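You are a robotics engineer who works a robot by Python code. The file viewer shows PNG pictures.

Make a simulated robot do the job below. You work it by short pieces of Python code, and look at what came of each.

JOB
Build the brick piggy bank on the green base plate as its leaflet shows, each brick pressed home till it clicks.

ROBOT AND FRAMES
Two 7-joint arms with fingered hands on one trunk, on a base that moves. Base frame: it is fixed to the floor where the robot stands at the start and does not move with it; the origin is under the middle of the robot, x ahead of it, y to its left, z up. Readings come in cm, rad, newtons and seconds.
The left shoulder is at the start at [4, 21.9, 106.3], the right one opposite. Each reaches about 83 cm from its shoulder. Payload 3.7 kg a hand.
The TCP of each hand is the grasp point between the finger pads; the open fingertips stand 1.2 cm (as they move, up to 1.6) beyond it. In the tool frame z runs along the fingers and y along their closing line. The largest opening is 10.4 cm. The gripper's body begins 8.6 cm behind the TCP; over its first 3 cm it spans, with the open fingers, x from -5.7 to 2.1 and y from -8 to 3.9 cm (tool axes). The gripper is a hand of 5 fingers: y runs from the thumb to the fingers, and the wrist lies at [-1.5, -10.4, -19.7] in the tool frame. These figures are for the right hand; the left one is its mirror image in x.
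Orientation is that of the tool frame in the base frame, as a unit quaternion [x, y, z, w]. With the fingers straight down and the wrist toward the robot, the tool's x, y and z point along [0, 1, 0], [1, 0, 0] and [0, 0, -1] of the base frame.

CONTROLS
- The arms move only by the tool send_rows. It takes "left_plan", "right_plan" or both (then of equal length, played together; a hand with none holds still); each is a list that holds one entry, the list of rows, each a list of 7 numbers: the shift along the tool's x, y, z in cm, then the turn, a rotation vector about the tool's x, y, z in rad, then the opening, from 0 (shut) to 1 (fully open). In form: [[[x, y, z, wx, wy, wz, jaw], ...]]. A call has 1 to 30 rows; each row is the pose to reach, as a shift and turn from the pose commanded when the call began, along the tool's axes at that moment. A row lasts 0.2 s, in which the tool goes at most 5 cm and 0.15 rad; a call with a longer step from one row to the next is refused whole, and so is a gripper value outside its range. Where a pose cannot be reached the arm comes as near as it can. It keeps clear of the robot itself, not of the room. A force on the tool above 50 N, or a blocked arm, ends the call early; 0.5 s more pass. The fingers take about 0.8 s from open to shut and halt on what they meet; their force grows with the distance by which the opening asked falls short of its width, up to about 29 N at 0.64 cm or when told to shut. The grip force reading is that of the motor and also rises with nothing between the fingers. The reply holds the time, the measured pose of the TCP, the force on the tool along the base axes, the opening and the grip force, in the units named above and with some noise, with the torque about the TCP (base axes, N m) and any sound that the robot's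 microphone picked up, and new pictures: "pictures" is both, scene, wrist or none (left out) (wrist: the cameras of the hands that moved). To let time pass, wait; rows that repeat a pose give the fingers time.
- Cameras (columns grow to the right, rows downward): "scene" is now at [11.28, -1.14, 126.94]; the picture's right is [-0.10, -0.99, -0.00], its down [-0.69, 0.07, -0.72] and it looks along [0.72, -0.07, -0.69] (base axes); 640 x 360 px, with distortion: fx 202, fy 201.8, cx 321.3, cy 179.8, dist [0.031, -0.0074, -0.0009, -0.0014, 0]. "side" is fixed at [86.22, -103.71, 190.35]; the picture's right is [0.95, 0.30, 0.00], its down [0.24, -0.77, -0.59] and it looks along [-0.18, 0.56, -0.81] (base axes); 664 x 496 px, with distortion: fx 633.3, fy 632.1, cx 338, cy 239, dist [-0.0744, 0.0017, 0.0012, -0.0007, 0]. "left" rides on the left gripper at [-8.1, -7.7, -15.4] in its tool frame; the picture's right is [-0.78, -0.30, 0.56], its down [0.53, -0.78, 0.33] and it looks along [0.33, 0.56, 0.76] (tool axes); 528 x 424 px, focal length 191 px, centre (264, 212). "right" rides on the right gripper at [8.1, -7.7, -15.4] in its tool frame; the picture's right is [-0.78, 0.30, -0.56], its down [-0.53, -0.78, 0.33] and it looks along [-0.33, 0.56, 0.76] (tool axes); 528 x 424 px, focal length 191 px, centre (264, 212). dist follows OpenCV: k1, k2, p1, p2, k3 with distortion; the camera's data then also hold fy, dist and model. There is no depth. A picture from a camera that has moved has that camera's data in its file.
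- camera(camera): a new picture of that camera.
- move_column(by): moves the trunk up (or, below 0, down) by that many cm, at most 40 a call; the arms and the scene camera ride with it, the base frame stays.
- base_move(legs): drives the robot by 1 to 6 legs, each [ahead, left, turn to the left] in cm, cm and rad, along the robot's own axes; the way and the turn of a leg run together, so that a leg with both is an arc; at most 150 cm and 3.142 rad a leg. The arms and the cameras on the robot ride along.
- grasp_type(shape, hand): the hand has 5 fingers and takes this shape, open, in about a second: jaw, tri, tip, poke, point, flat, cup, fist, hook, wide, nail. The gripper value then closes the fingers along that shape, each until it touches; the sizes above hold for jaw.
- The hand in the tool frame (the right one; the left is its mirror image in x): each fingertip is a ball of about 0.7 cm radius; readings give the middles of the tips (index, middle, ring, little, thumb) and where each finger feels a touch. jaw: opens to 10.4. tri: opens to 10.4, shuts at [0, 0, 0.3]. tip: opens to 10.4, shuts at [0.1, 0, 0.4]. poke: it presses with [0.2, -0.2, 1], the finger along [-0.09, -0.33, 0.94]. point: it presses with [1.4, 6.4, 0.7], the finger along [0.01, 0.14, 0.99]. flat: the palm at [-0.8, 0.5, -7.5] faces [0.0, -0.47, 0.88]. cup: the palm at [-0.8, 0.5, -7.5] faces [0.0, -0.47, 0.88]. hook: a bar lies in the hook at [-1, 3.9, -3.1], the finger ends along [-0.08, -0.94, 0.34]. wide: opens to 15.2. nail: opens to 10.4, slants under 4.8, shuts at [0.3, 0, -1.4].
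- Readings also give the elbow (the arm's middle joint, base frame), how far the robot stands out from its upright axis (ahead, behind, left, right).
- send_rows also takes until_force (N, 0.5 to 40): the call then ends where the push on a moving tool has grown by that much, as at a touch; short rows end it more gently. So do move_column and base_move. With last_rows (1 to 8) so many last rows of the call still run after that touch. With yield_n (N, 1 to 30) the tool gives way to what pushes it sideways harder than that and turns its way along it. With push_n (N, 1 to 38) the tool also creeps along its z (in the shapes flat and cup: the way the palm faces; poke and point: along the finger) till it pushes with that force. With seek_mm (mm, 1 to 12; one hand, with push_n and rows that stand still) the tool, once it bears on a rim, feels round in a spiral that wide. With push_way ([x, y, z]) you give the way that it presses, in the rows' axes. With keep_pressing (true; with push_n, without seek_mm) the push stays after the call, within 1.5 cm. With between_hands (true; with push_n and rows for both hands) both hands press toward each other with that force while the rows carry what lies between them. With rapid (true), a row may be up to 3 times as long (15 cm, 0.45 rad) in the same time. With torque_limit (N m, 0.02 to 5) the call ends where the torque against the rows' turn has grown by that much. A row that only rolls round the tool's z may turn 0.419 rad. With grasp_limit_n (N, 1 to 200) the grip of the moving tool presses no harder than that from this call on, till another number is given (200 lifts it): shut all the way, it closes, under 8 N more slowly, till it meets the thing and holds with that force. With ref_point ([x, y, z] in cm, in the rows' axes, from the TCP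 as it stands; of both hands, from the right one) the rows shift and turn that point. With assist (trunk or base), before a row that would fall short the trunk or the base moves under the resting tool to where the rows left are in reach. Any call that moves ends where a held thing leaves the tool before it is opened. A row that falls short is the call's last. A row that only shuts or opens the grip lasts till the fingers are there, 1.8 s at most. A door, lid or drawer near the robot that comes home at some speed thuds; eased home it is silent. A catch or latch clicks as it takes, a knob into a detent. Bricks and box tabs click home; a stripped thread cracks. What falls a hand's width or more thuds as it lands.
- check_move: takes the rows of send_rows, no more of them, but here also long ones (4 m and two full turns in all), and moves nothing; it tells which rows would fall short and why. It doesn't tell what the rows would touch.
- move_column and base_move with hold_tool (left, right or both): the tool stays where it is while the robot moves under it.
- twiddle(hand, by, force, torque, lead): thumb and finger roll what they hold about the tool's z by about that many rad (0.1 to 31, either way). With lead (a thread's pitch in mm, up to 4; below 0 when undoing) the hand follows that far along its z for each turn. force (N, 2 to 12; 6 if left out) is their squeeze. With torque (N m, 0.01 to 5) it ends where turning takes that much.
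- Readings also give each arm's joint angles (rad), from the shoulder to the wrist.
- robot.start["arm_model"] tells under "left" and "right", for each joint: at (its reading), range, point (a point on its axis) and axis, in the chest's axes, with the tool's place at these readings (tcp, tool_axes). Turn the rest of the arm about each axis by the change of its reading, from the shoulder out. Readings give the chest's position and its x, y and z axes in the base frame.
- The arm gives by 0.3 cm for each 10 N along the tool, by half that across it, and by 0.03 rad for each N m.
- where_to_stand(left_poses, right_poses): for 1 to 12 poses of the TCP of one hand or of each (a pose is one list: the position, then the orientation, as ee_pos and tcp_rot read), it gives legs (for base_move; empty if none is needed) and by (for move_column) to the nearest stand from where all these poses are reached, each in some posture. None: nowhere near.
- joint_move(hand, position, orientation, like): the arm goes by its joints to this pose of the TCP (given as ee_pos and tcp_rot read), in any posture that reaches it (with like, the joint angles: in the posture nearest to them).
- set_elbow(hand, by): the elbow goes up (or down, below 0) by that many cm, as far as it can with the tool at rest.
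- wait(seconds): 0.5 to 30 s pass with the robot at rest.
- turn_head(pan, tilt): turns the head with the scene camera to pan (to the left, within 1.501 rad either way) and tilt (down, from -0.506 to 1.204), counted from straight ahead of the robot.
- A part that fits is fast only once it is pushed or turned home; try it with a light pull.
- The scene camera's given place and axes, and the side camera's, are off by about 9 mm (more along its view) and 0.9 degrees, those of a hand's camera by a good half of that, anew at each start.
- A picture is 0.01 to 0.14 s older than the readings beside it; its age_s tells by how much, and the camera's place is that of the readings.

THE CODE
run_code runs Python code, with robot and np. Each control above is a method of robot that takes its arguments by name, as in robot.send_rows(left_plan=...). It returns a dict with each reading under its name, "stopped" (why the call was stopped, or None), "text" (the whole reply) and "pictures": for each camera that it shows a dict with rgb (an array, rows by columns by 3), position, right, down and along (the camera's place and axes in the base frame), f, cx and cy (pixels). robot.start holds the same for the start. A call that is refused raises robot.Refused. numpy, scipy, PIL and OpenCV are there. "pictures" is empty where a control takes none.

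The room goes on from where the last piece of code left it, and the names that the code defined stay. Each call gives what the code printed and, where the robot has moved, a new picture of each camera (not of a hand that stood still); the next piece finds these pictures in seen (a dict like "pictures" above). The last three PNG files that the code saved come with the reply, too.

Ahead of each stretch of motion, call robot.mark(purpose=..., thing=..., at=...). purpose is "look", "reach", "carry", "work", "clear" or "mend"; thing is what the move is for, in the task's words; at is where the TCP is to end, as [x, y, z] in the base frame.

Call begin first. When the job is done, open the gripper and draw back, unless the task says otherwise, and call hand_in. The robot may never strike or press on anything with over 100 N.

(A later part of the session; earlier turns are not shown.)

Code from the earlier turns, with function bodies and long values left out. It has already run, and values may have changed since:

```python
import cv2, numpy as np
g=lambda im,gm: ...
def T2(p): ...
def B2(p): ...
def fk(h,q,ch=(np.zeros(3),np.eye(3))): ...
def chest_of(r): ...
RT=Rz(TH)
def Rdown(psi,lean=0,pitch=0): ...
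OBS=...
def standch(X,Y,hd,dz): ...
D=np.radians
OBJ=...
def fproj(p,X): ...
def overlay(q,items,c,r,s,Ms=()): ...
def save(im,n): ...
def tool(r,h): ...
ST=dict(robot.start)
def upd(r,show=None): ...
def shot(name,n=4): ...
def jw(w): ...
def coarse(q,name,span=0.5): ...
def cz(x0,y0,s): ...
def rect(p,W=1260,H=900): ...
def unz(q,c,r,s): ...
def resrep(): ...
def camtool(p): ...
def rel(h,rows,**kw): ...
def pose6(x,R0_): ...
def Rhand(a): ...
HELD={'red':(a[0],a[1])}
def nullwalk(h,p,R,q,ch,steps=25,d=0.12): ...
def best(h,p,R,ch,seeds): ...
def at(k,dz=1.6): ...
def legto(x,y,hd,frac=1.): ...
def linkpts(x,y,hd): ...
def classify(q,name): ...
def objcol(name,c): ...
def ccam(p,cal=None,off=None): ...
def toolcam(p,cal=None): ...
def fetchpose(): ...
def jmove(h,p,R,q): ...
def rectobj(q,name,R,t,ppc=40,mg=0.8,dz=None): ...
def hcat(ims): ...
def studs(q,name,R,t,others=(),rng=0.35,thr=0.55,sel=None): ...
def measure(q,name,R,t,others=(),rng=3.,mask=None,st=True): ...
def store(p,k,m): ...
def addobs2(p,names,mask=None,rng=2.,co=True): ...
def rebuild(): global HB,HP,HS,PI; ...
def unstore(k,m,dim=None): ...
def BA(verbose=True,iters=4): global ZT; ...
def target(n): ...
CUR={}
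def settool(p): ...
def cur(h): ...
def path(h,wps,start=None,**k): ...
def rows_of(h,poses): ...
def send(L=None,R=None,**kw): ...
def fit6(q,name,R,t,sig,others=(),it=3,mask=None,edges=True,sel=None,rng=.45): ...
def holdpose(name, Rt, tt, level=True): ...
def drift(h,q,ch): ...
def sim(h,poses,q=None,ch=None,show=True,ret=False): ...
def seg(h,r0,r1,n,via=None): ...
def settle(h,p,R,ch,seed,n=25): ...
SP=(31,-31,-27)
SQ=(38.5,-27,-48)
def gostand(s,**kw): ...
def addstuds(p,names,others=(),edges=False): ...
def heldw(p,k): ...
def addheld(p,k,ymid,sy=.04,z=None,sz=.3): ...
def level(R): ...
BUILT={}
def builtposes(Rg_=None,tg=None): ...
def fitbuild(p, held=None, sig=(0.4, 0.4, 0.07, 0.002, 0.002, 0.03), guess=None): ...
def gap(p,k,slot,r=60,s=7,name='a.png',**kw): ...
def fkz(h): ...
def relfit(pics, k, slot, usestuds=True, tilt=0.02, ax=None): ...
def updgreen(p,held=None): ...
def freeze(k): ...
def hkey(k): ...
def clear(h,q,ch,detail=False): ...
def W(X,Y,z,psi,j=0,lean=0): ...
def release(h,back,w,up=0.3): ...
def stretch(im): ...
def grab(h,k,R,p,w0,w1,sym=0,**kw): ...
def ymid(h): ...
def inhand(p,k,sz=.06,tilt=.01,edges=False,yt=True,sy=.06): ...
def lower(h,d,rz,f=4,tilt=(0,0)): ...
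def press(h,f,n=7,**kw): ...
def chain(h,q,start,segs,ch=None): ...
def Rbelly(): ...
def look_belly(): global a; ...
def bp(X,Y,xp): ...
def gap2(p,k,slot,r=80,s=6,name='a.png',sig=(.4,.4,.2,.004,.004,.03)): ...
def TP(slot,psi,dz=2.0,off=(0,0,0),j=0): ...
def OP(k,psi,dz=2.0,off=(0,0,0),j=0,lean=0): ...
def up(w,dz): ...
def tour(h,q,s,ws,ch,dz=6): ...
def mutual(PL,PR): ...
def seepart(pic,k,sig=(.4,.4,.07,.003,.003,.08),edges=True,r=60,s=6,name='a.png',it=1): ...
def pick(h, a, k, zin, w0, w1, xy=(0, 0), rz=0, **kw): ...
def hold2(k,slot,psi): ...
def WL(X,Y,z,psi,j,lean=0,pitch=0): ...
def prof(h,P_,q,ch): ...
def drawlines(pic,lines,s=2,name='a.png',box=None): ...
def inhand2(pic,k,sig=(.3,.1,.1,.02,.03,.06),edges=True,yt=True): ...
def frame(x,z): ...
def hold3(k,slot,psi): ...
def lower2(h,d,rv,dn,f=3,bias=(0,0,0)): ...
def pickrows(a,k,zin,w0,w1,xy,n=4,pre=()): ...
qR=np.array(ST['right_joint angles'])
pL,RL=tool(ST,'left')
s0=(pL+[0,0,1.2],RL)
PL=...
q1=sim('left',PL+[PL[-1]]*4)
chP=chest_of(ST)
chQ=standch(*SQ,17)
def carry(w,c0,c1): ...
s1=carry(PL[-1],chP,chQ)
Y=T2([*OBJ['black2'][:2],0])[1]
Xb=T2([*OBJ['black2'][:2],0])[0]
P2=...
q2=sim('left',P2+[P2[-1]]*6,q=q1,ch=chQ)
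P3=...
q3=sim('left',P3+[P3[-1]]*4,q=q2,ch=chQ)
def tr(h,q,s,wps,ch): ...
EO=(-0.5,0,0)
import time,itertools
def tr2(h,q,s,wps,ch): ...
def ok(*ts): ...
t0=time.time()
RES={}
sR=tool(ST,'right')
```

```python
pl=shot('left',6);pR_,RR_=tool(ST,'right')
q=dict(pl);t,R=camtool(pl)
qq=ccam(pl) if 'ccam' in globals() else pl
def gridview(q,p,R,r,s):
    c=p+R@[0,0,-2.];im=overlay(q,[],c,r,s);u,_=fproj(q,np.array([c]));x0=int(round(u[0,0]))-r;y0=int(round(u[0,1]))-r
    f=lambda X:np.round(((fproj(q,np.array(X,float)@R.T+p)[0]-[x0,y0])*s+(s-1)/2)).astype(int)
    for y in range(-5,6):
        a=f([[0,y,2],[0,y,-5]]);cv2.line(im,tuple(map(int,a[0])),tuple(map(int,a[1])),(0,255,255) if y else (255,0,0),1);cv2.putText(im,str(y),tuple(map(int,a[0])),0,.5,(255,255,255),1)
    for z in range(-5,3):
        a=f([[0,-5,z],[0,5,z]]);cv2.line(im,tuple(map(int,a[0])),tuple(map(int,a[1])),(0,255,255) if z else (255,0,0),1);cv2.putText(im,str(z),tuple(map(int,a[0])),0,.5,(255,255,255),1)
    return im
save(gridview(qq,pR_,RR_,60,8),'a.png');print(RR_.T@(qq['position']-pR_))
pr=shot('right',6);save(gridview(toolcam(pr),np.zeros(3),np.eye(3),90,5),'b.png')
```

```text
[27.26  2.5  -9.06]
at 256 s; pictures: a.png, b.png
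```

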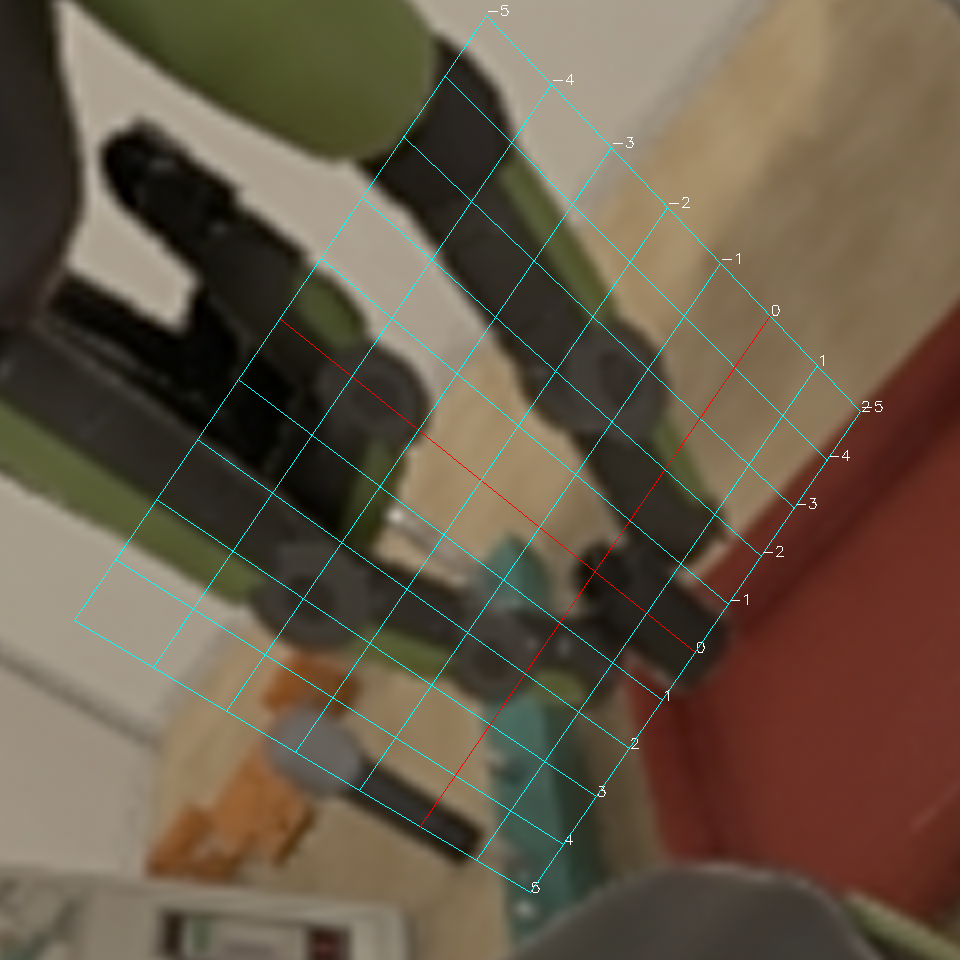

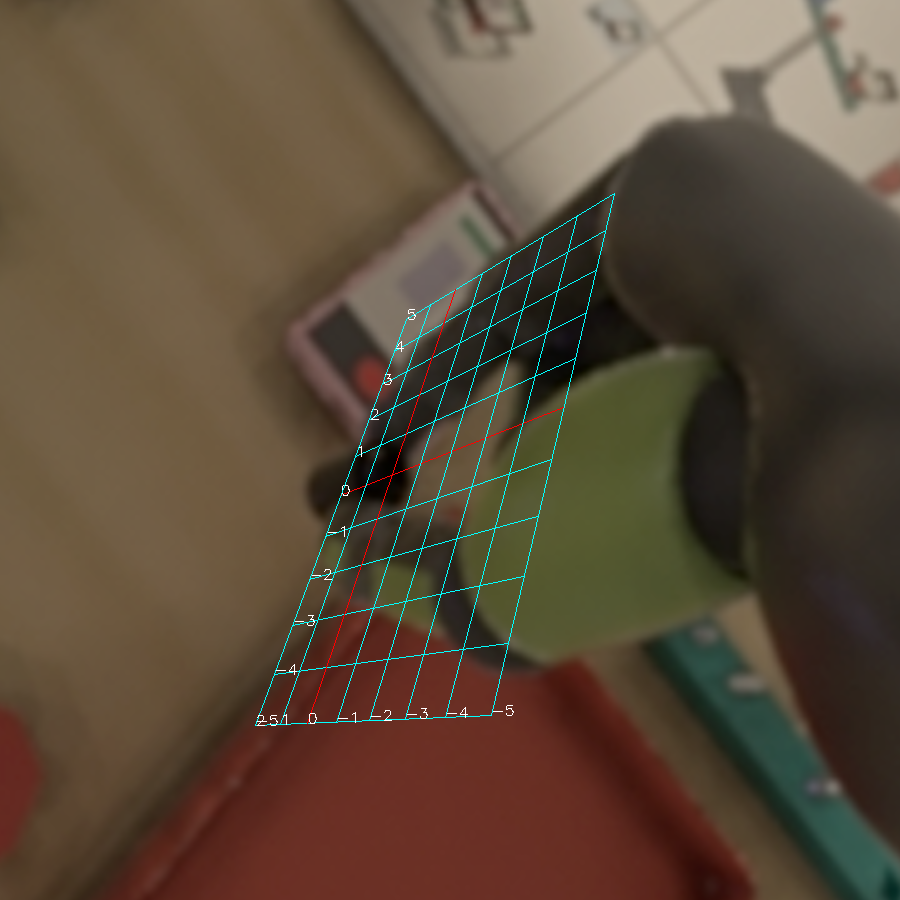

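```python
pL,RL=tool(ST,'left');s0=(pL+[0,0,1.25],RL)
PL=path('left',[(pL+[0,0,5],RL,jw(4.5)),W(60,-48,97,-85,jw(4.5)),W(73,-37,109,-70,jw(3.6))],start=s0,v=4.0,w=.135,j0=jw(4.5))
Rt,tt=target('eye2');Rr=Rdown(OBJ['green'][2]+np.pi/2);hv=(tt+Rt@[0.7,0,1.3]-Rr@HELD['black1'][1],Rr,0)
PR=path('right',[(hv[0]+Rt@[3,0,2.5],Rdown(D(4)),0),hv],v=2.4,w=.1);print(len(PL),len(PR))
nd=4;PR_=[(cur('right')[0],cur('right')[1],0)]*nd+PR;n=max(len(PL),len(PR_));PL_=PL+[PL[-1]]*(n-len(PL));PR_+=[PR_[-1]]*(n-len(PR_))
mutual(PL_,PR_);sim('left',PL_);sim('right',PR_);print(HELD['black1'],hv[0])
```

```text
12 8
between arms [ 8.  8. 10. 12. 14. 15. 16. 17. 17. 19. 21. 22.]
left 12 rows; q [ 1.5   1.02 -1.29  2.19  1.46 -1.16  0.35] elb [ 71.48   9.47 122.72] lim 0.24  {'leaf': (4.0, 5, 0), 'strut': (7.5, 5, 0), 'self': (6.9, 26, 1)}
right 12 rows; q [ 0.36  0.85 -1.05  2.25  0.24 -1.18  0.88] elb [ 29.4  -73.49 103.  ] lim 0.23  {}
(array([[ 1.,  0.,  0.],
       [ 0., -1.,  0.],
       [ 0.,  0., -1.]]), array([ 0.05, -0.1 ,  1.98])) [ 61.3  -51.94  83.41]
at 256 s; pictures: none, as the robot has not moved
```

```python
robot.mark(purpose='clear',thing='pink head brick',at=[float(x) for x in pL+[0,0,3.2]])
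r=rel('left',[[0,0,-0.6,0,0,0,0],[0,0,-1.05,0,0,0,0],[0,0,-1.2,0,0,0,jw(3.7)],[0,0,-1.35,0,0,0,jw(4.4)],[0,0,-2.3,0,0,0,jw(4.5)],[0,0,-4,0,0,0,jw(4.5)]]);CUR.pop('left',None);HELD.pop('A')
pl=shot('left');updgreen(pl)
pL,RL=tool(ST,'left')
PL=path('left',[(pL+[0.3,0,3],RL,jw(4.5)),W(60,-48,97,-85,jw(4.5)),W(73,-37,109,-70,jw(3.6))],v=4.0,w=.135)
Rt,tt=target('eye2');Rr=Rdown(OBJ['green'][2]+np.pi/2);hv=(tt+Rt@[0.7,0,1.3]-Rr@HELD['black1'][1],Rr,0)
PR=path('right',[(hv[0]+Rt@[3,0,2.5],Rdown(D(4)),0),hv],v=2.4,w=.1)
nd=3;PR_=[(cur('right')[0],cur('right')[1],0)]*nd+PR;n=max(len(PL),len(PR_));PL_=PL+[PL[-1]]*(n-len(PL));PR_+=[PR_[-1]]*(n-len(PR_))
m=mutual(PL_,PR_);print(hv[0])
if m>3 and r['stopped'] is None and np.linalg.norm(np.array(OBJ['green'][:2])-[58.8,-47.2])<0.6:
    robot.mark(purpose='carry',thing='black round eye brick',at=[float(x) for x in hv[0]])
    r=send(L=PL_,R=PR_)
    pr=shot('right');d,rz=gap(pr,'black1','eye2',r=70,s=7)
```

```text
left p [ 59.04 -48.69  84.67] psi -89.4 z [-0.03 -0.02 -1.  ] w 4.49 g 0.1 F [-0.2, 0.4, -0.1] T [0.04, 0.03, -0.04] 
   q [1.035, 0.298, -1.698, 1.92, 0.637, -0.909, 0.628] elb [72.63, -11.01, 107.7]
stopped: None | clock: 257.5 | right_touch: [[0.07, 0.76, 0.44], -, -, -, [0.1, -0.83, 0.31]] | left joints allow a turn about the tool's z of: [2.793, -1.396]
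build {'green': (13, [-0.06, 0.12]), 'red': (1, [0.38, 0.02]), 'slope': (4, [0.08, 0.01]), 'A': (8, [-0.02, -0.13])} res 0.12 shift [-0.07  0.09 -0.15] [-0.06 -0.05 -0.22]
green now [ 58.72 -47.29  75.16] -89.66346917552693
between arms [ 8.  9. 11. 13. 14. 15. 16. 17. 19. 21. 22.]
[ 61.25 -52.02  83.41]
left p [ 76.11 -29.47 108.96] psi -70.1 z [-0.   -0.01 -1.  ] w 3.59 g 0.0 F [-0.5, 0.0, 0.6] T [-0.01, -0.02, -0.01] 
   q [1.52, 1.037, -1.312, 2.217, 1.461, -1.143, 0.363] elb [71.27, 9.59, 123.03]
right p [ 61.25 -52.19  83.69] psi 0.6 z [-0. -0. -1.] w 1.22 g 3.4 F [-0.4, -0.4, 0.5] T [-0.02, -0.01, -0.05] 
   q [0.347, 0.852, -1.023, 2.264, 0.25, -1.185, 0.85] elb [29.2, -73.48, 103.05]
stopped: None | clock: 260.8 | right_touch: [[0.09, 0.7, 0.41], -, -, -, [0.18, -0.79, 0.34]] | left joints allow a turn about the tool's z of: [3.316, -2.967] | right joints allow a turn about the tool's z of: [1.571, -4.363]
black1 t [ 0.13 -0.06  2.  ] turn [ 0.17 -0.17  0.65] pts 23 studs 0 res 0.49
build {'green': (13, [0.08, -0.1]), 'red': (2, [0.42, 0.28]), 'a14': (1, [0.21, 0.17]), 'b14': (1, [0.03, 0.12]), 'slope': (4, [-0.06, 0.01]), 'A': (8, [0.0, 0.02])} res 0.14 shift [ 0.06  0.05 -0.07] [0.07 0.05 0.21]
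TO GO (tool axes) [0.8  0.01 1.44] turn deg [ 0. -0.  0.]
at 261 s; pictures: scene, right, left, side, a.png
```

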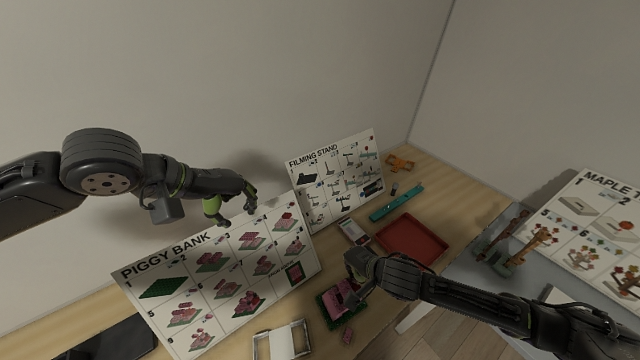

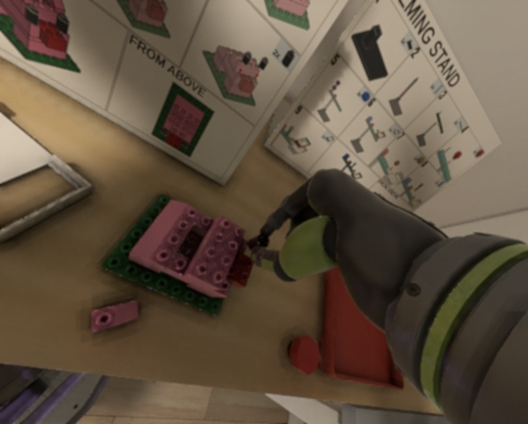

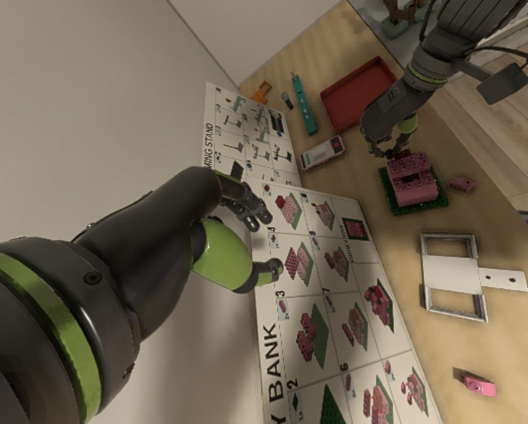

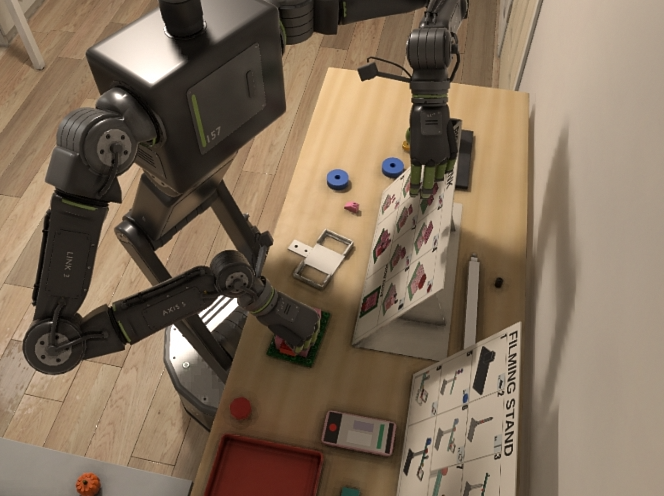

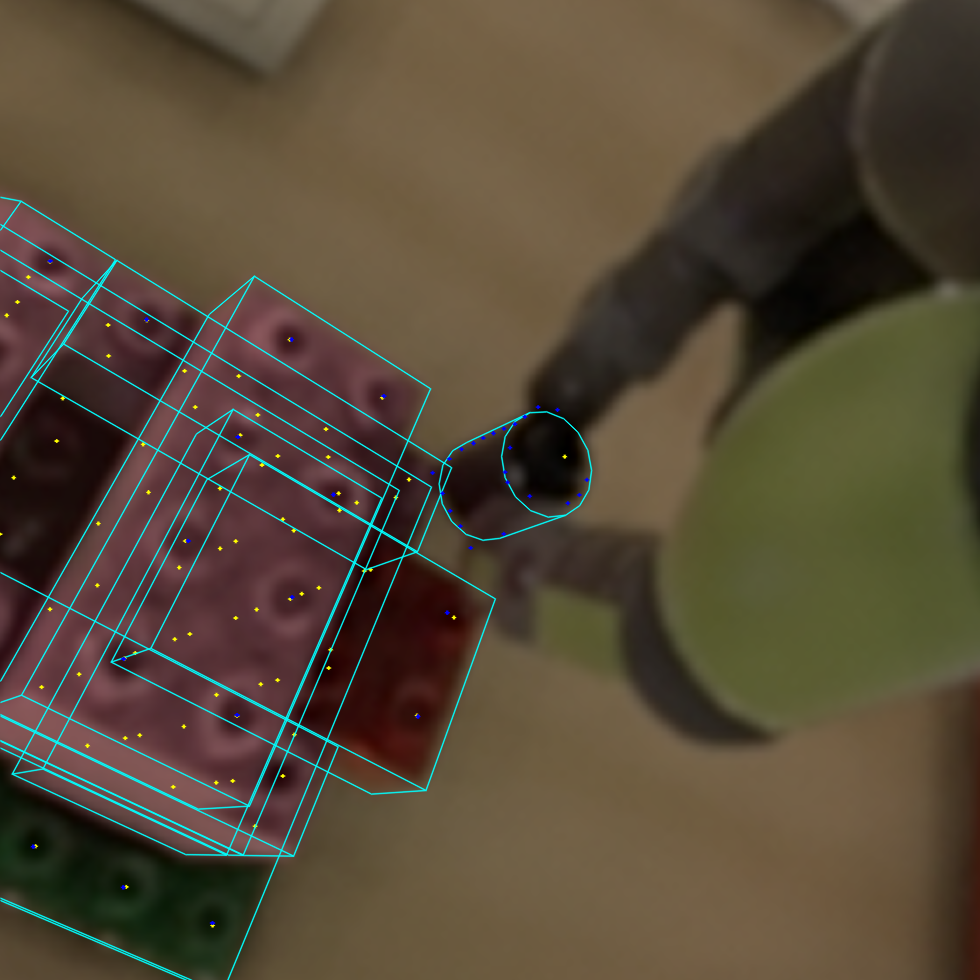

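```python
pr=shot('right',6);pl=shot('left',6);pc=shot('scene',6)
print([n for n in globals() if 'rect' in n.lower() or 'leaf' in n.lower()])
def rectify(q,y0,y1,s0,s1,ppc=24):
    c,R,hs=OBS['leaf'];yy,ss=np.meshgrid(np.arange(y0,y1,-1/ppc),np.arange(s0,s1,-1/ppc))
    Pt=c+ss[...,None]*R[:,0]+(yy-c[1])[...,None]*R[:,1]+0.3*R[:,2]*np.sign(R[2,2])
    X=np.array([B2(p) for p in Pt.reshape(-1,3)[:1]]);X=Pt.reshape(-1,3)@RT.T
    uv=fproj(q,X)[0].reshape(yy.shape+(2,)).astype(np.float32);return cv2.remap(g(q['rgb'],.8),uv[...,0],uv[...,1],cv2.INTER_CUBIC)
save(rectify(ccam(pr),-28,-55,6,-16,36),'a.png');save(rectify(ccam(pl),-10,-55,16,-16,26),'b.png');save(rectify(ccam(pc),-10,-55,16,-16,26),'c.png')
```

```text
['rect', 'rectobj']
at 261 s; pictures: a.png, b.png, c.png
```

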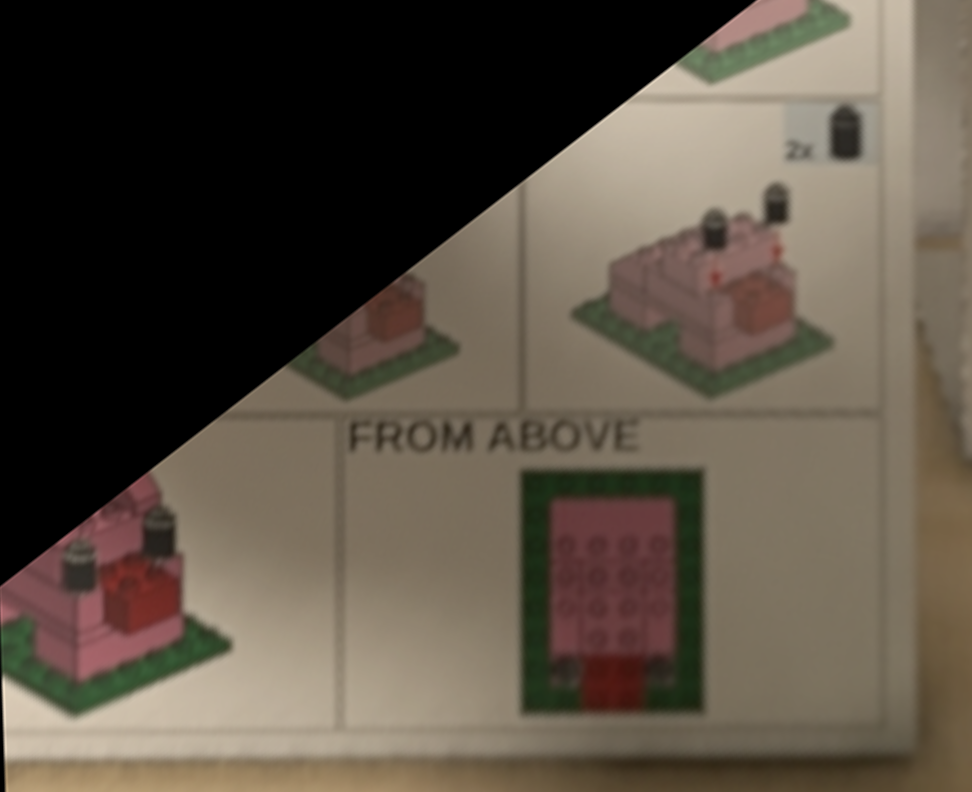

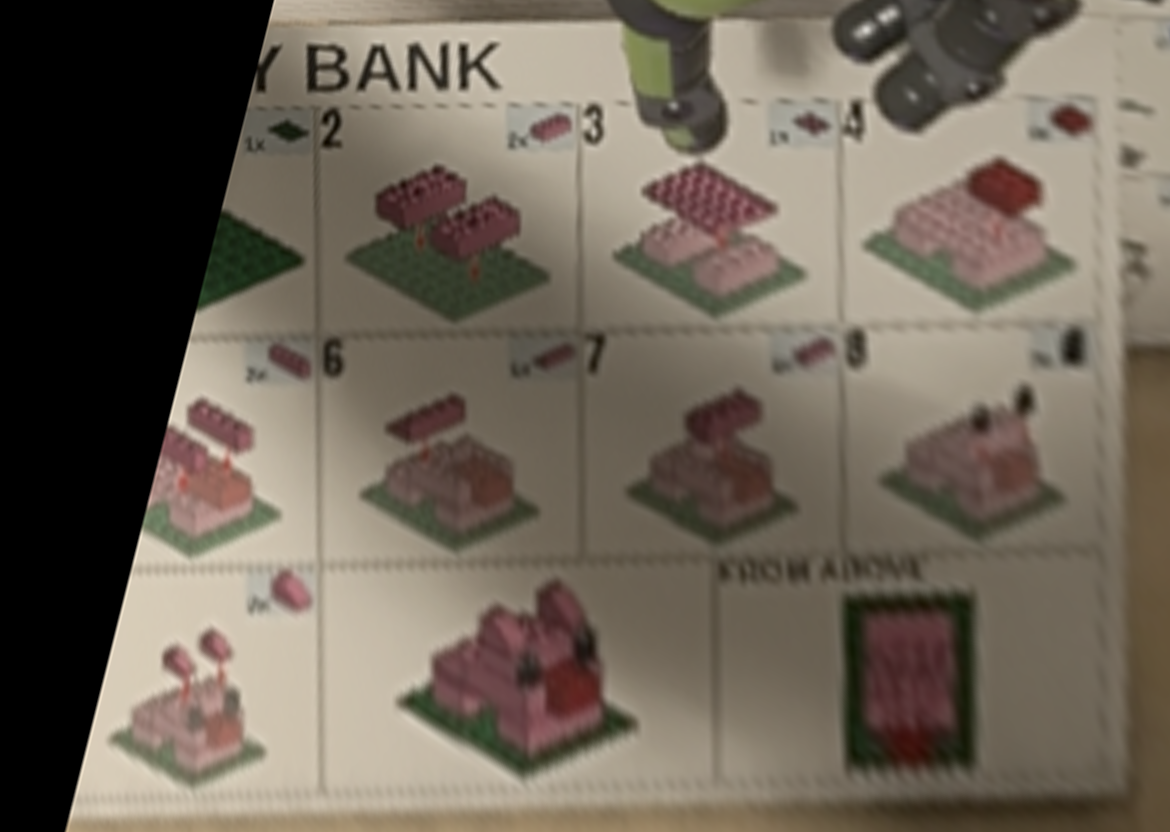

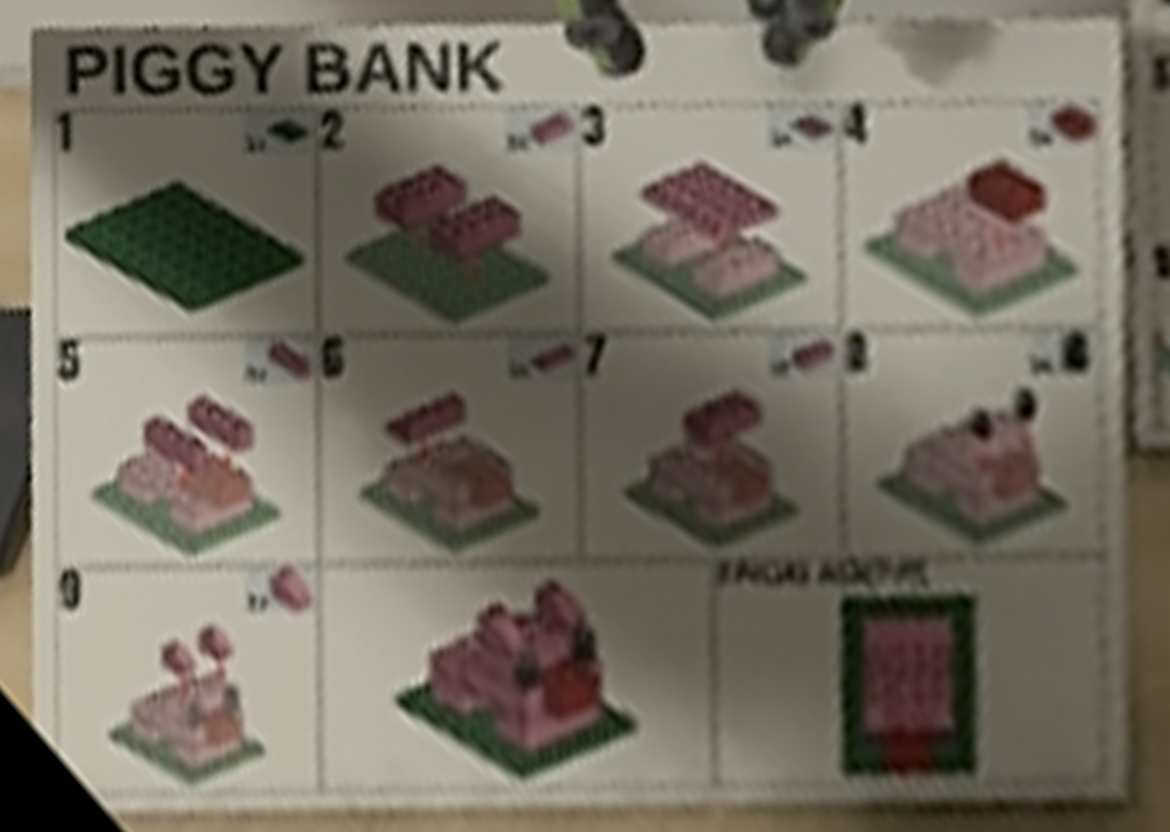

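```python
robot.mark(purpose='work',thing='black round eye brick',at=[float(x) for x in target('eye2')[1]+[0,0,2.0]])
z0=fkz('right');r=rel('right',[[0.35,0,0.25,0,0,0,0],[0.6,0,0.55,0,0,0,0],[0.7,0,0.85,0,0,0,0]]);CUR.pop('right',None);print(fkz('right')-z0)
pr=shot('right',6);d,rz=gap(pr,'black1','eye2',r=45,s=10,edges=True)
```

```text
right p [ 61.34 -51.51  82.72] psi 0.6 z [-0. -0. -1.] w 1.22 g 3.2 F [0.0, -0.5, 0.3] T [-0.03, 0.02, 0.03] 
   q [0.332, 0.826, -1.035, 2.243, 0.215, -1.18, 0.855] elb [29.18, -73.08, 102.14]
stopped: None | clock: 261.7 | right_touch: [[0.16, 0.67, 0.42], -, -, -, [0.13, -0.79, 0.3]] | right joints allow a turn about the tool's z of: [1.571, -4.363]
[ 0.08  0.63 -0.88]
black1 t [0.22 0.03 1.94] turn [0.09 0.02 0.41] pts 24 studs 0 res 0.7
build {'green': (13, [-0.02, -0.15]), 'red': (1, [0.19, 0.38]), 'a14': (1, [0.11, 0.14]), 'b14': (1, [0.0, -0.11]), 'slope': (4, [-0.15, 0.0]), 'A': (8, [-0.1, 0.01])} res 0.11 shift [ 0.11  0.11 -0.13] [0.04 0.1  0.1 ]
TO GO (tool axes) [ 0.05 -0.09  0.58] turn deg [ 0. -0.  0.]
at 262 s; pictures: scene, right, side, a.png
```

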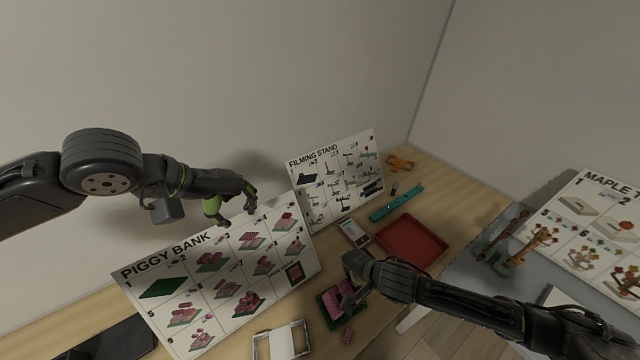

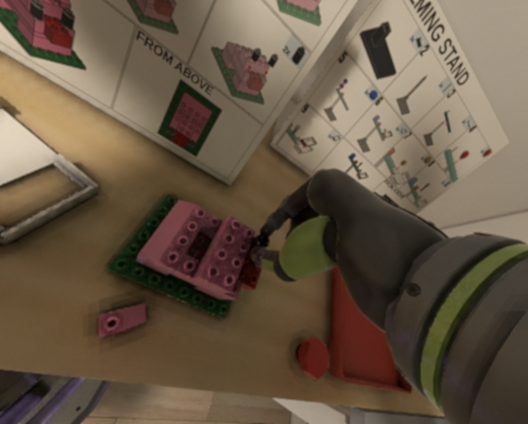

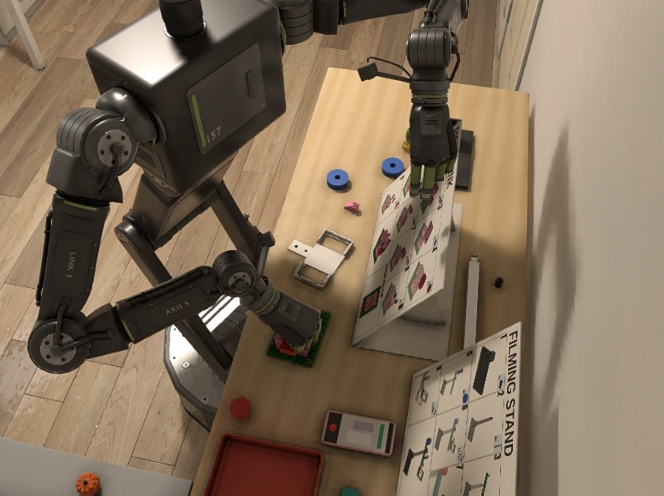

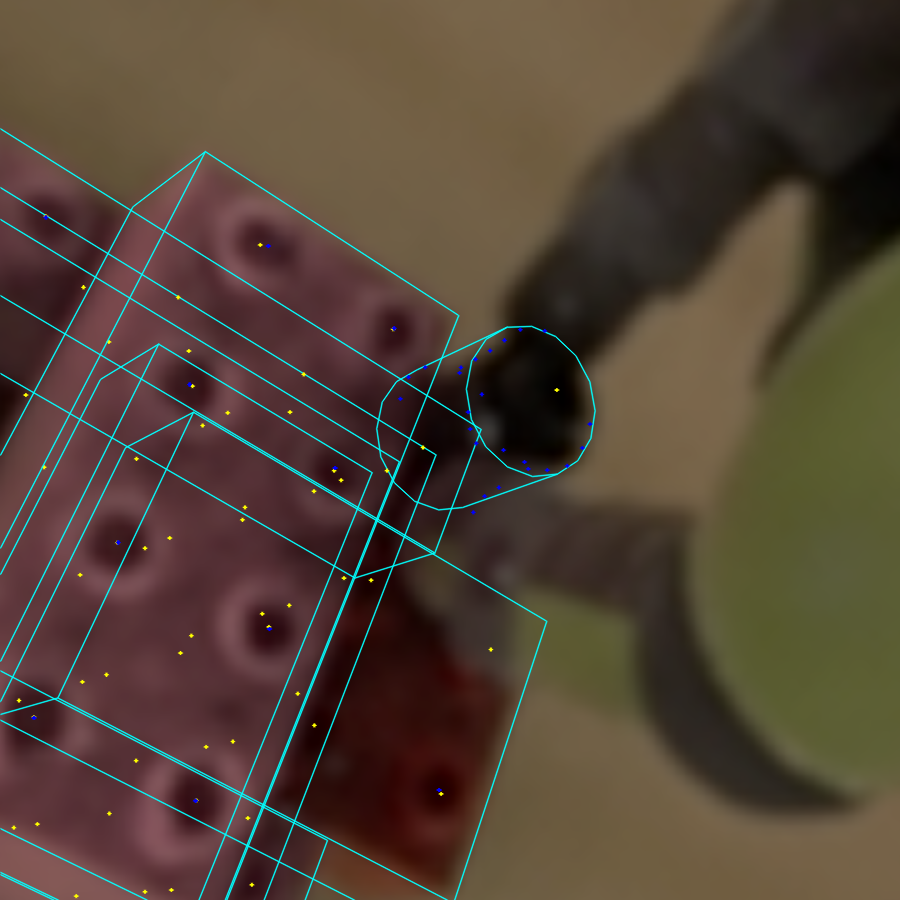

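```python
HELD['black1']=(np.diag([1.,-1,-1]),np.array([0.14,-0.05,2.0]))
z0=fkz('right');r=rel('right',[[0.1,0,z,0,0,0,0] for z in(0.1,0.25,0.4,0.55,0.7,0.85)],until_force=2.5);CUR.pop('right',None);print(fkz('right')-z0)
pr=shot('right',6);d,rv=gap2(pr,'black1','eye2',r=45,s=10)
```

```text
right p [ 61.37 -51.43  82.34] psi 0.6 z [-0. -0. -1.] w 1.06 g 4.4 F [0.2, 0.4, 0.6] T [-0.01, 0.0, 0.02] 
   q [0.326, 0.82, -1.038, 2.231, 0.206, -1.171, 0.855] elb [29.05, -72.8, 102.19]
stopped: stopped in row 6 (right hand): the force on the tool changed by as much as was asked; the commanded pose now lies on the row's line, as far along as the tool got | clock: 263.3 | right_touch: [[0.15, 0.65, 0.42], -, -, -, [0.13, -0.8, 0.26]] | right joints allow a turn about the tool's z of: [1.571, -4.363] | stopped in row 6 (right hand): the force on the tool changed by as much as was asked; the commanded pose now lies on the row's line, as far along as the tool got
[ 0.03  0.09 -0.43]
build {'green': (13, [0.04, -0.08]), 'red': (1, [0.24, 0.12]), 'a14': (1, [0.28, 0.18]), 'b14': (1, [-0.58, -0.2]), 'slope': (4, [0.06, 0.0]), 'A': (7, [-0.05, -0.04])} res 0.18 shift [ 0.06  0.1  -0.22] [0.2  0.06 0.22]
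TO GO (tool axes) [ 0.05 -0.06  0.15] turn deg [0.14 0.22 0.52] build up in tool [  -0.39    0.25 -100.  ]
at 263 s; pictures: scene, right, side, a.png
```

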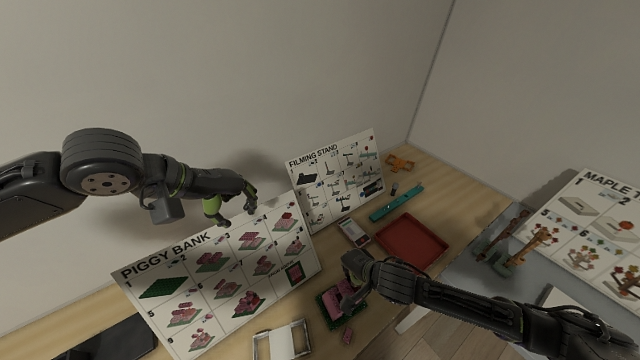

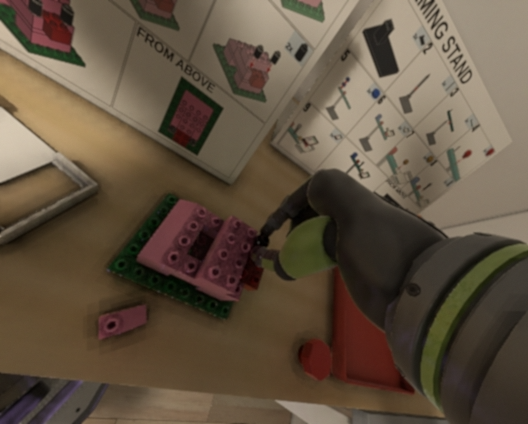

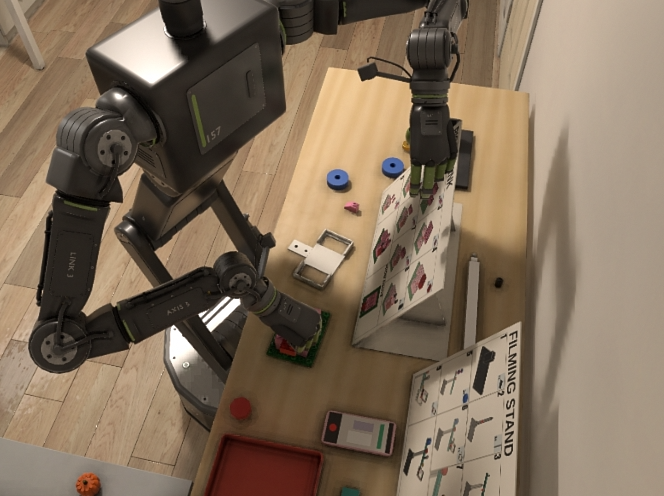

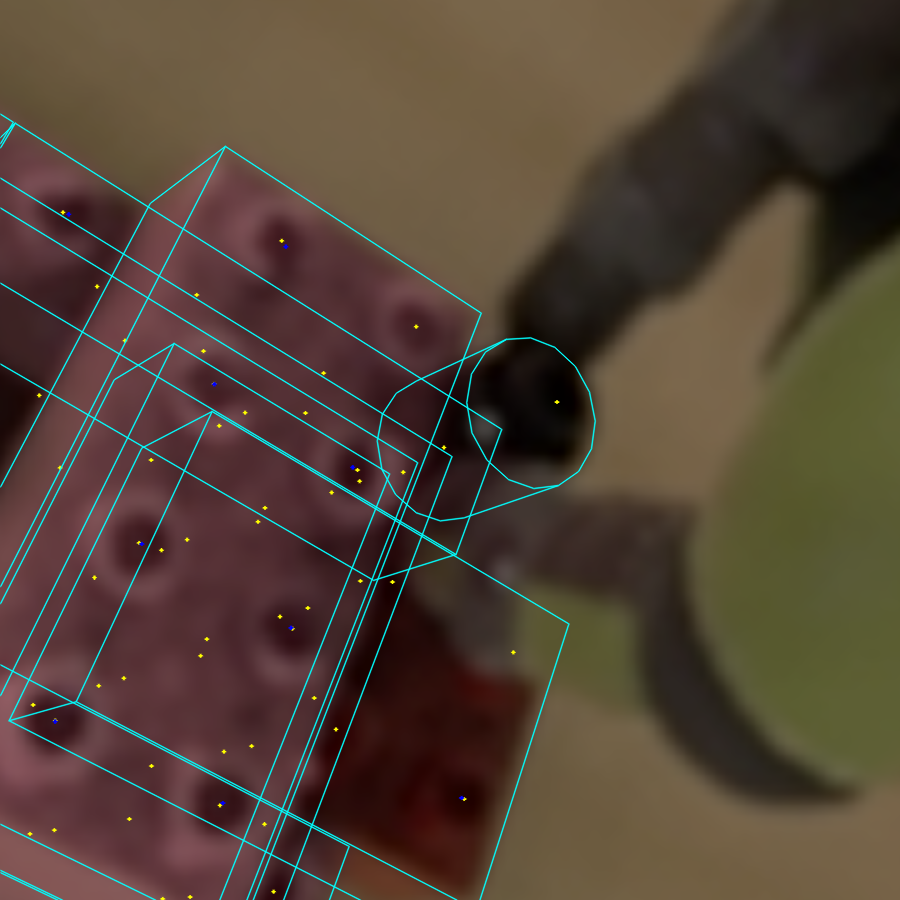

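```python
r=press('right',9,n=7,grasp_limit_n=13);CUR.pop('right',None)
pr=shot('right',6);d,rv=gap2(pr,'black1','eye2',r=45,s=10)
```

```text
right p [ 61.42 -51.51  81.91] psi 0.8 z [ 0.  0. -1.] w 1.01 g 13.3 F [-1.9, 0.1, 8.7] T [0.02, 0.02, 0.03] 
   q [0.318, 0.819, -1.04, 2.217, 0.195, -1.152, 0.855] elb [29.1, -72.79, 101.98]
stopped: None | clock: 264.9 | left_mean force: [-0.12, 0.13, 0.02] | right_mean force: [-1.05, -0.38, 5.39] | right_touch: [[0.1, 0.73, 0.4], -, -, -, [0.11, -0.87, 0.34]] | right joints allow a turn about the tool's z of: [1.571, -4.363] | heard: click
moved [ 0.05 -0.06 -0.49] HEARD click
build {'green': (13, [0.03, -0.02]), 'red': (1, [0.79, 0.43]), 'a14': (1, [0.42, 0.19]), 'b14': (1, [0.36, 0.47]), 'slope': (4, [-0.25, -0.05]), 'A': (8, [-0.1, 0.04])} res 0.16 shift [ 0.09  0.15 -0.06] [0.27 0.08 0.25]
TO GO (tool axes) [ 0.04 -0.09 -0.29] turn deg [0.49 0.1  0.63] build up in tool [  -0.18    0.86 -100.  ]
at 265 s; pictures: scene, right, side, a.png
```

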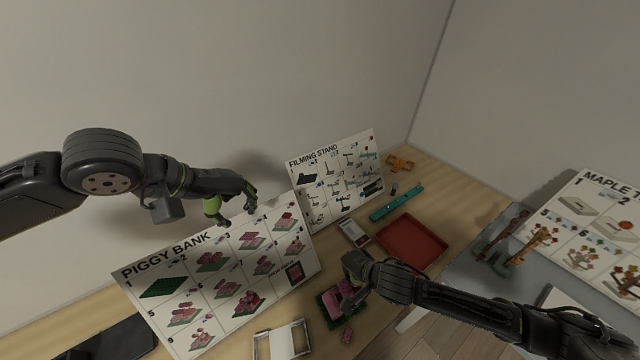

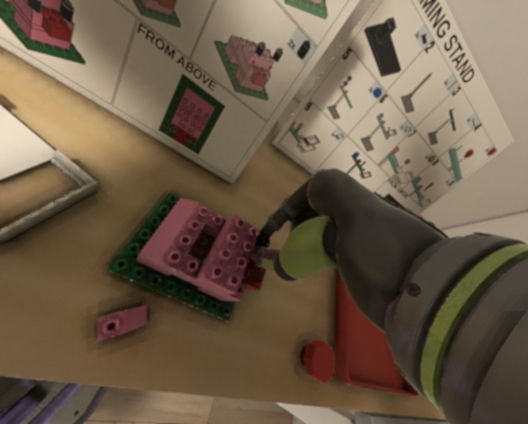

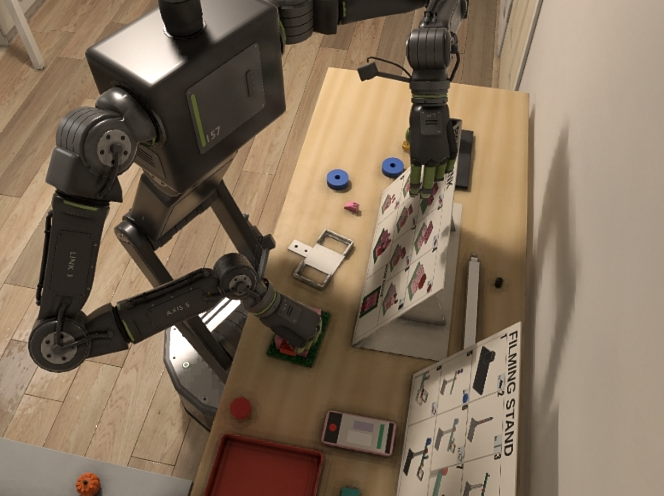

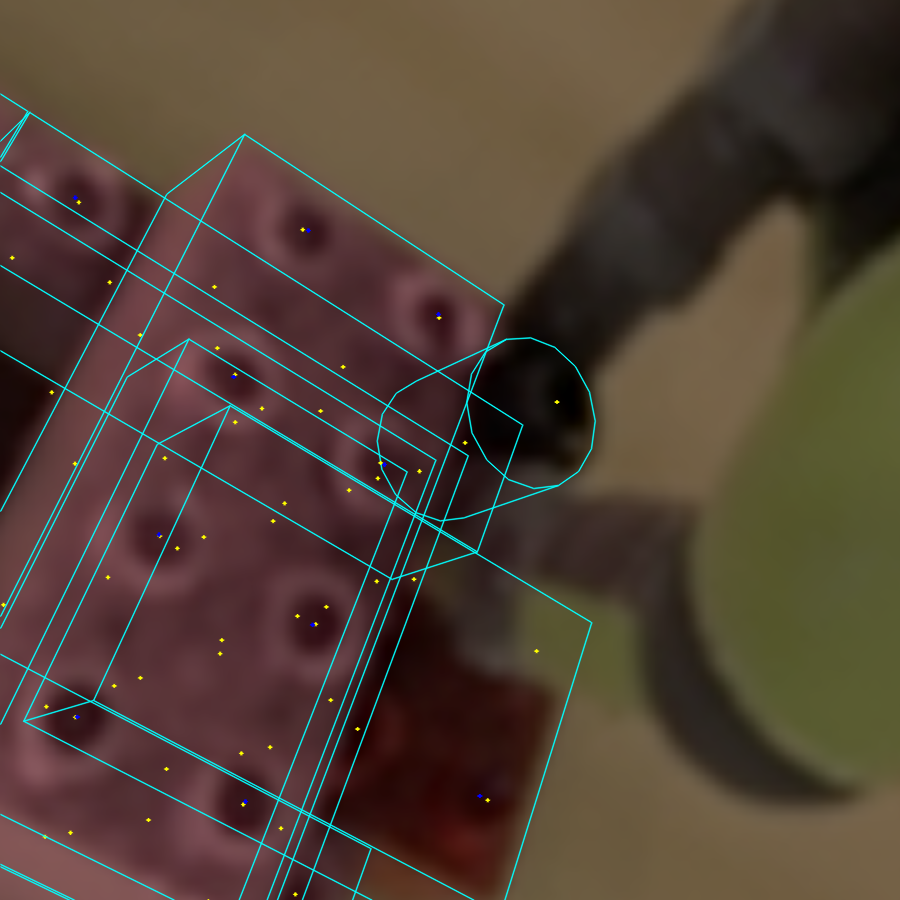

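```python
SR=(20.5,-43,-11)
pR_,RR_=tool(ST,'right');park=(np.array([57,-66,93.]),Rdown(D(15)),jw(4))
PR=path('right',[(pR_+[0,-0.6,3],RR_,jw(2.9)),park],start=(pR_+[0,0,.5],RR_),v=3.5,w=.12,j0=jw(2.9));qRp=sim('right',PR+[PR[-1]]*3)
def sweep(h,q,S0,S1):
    o=[]
    for f in np.linspace(0,1,6):
        S=np.array(S0)*(1-f)+np.array(S1)*f;ch=standch(*S,17);c=clear(h,q,ch,True);o.append({k:v[0] for k,v in c.items() if k!='self'})
    print(h,o,T2(fk(h,q,ch)[0]))
qL=np.array(ST['left_joint angles'])
sweep('right',qRp,SP,SQ);sweep('left',qL,SP,SQ);sweep('right',qRp,SQ,SR);sweep('left',q3,SQ,SR)
```

```text
right 11 rows; q [ 0.49  1.5  -0.88  2.26  1.13 -0.67  0.22] elb [ 20.67 -79.45 120.82] lim 0.15  {}
right [{}, {}, {}, {}, {}, {}] [ 41.97 -72.08  92.8 ]
left [{'leaf': 5.9}, {'leaf': 5.4}, {'leaf': 5.1}, {'leaf': 4.9}, {'leaf': 4.8}, {'leaf': 4.8, 'wall': 6.0}] [ 75.45 -47.8  108.95]
right [{}, {}, {'gray': 7.1}, {'gray': 7.4}, {}, {}] [ 50.4  -76.92  92.8 ]
left [{'leaf': 4.9}, {'leaf': 4.3}, {'leaf': 4.3}, {'leaf': 5.8}, {}, {}] [ 60.93 -19.39 108.7 ]
at 265 s; pictures: none, as the robot has not moved
```

```python
park=(np.array([60,-66,90.5]),Rdown(D(18)),jw(4))
robot.mark(purpose='clear',thing='black round eye brick',at=[float(x) for x in park[0]])
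r=rel('right',[[0,0,-0.4,0,0,0,0],[0,0,-0.55,0,0,0,jw(2.2)],[-0.1,0,-0.8,0,0,0,jw(2.9)],[-0.5,0,-1.8,0,0,0,jw(3)],[-1.3,0,-3.3,0,0,0,jw(3)]]);CUR.pop('right',None);HELD.pop('black1');BUILT['black1']='eye2'
pr=shot('right',6);updgreen(pr)
(Rg_,tg),Ms,ps=fitbuild(pr);im=overlay(toolcam(pr),[a for a in ps if a[0] in('black1','A','green')],(0,0,5),45,10)
save(hcat([im,overlay(toolcam(pr),[],(0,0,5),45,10)]),'a.png')
PR=path('right',[park],v=3.2,w=.12);qRp=sim('right',PR+[PR[-1]]*3);sweep('right',qRp,SP,SQ);sweep('right',qRp,SQ,SR)
r=send(R=PR)
```

```text
right p [ 61.3  -52.86  84.7 ] psi 0.7 z [ 0. -0. -1.] w 3.02 g 0.0 F [0.5, 0.2, -0.7] T [-0.02, 0.0, 0.01] 
   q [0.356, 0.874, -0.997, 2.285, 0.288, -1.196, 0.838] elb [29.0, -73.85, 103.67]
stopped: None | clock: 266.4 | right joints allow a turn about the tool's z of: [1.047, -4.189]
build {'green': (9, [0.13, -0.1]), 'red': (2, [0.46, 0.16]), 'a14': (1, [0.29, 0.17]), 'b14': (1, [-0.46, -0.07]), 'slope': (4, [-0.1, 0.06]), 'A': (8, [-0.09, -0.12])} res 0.16 shift [-0.11  0.06 -0.12] [0.13 0.13 1.05]
green now [ 58.78 -47.39  75.12] -90.70943842825413
build {'green': (9, [0.13, -0.1]), 'red': (2, [0.46, 0.17]), 'a14': (1, [0.29, 0.17]), 'b14': (1, [-0.46, -0.06]), 'slope': (4, [-0.1, 0.06]), 'A': (8, [-0.1, -0.12])} res 0.16 shift [-0.    0.   -0.12] [0.13 0.13 0.  ]
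right 10 rows; q [ 0.56  1.35 -0.95  2.13  1.15 -0.72  0.1 ] elb [ 23.41 -79.56 117.03] lim 0.23  {}
right [{}, {}, {}, {}, {}, {}] [ 44.62 -73.41  90.42]
right [{}, {'gray': 7.3}, {'gray': 7.6}, {}, {}, {}] [ 53.32 -76.38  90.42]
right p [ 60.11 -65.89  90.56] psi 17.8 z [-0.  0. -1.] w 3.82 g 0.1 F [0.4, 0.2, -0.2] T [0.0, -0.02, 0.0] 
   q [0.538, 1.349, -0.918, 2.147, 1.133, -0.731, 0.117] elb [23.3, -79.85, 116.7]
stopped: None | clock: 268.9 | right joints allow a turn about the tool's z of: [1.571, -3.316]
at 269 s; pictures: scene, right, side, a.png
```

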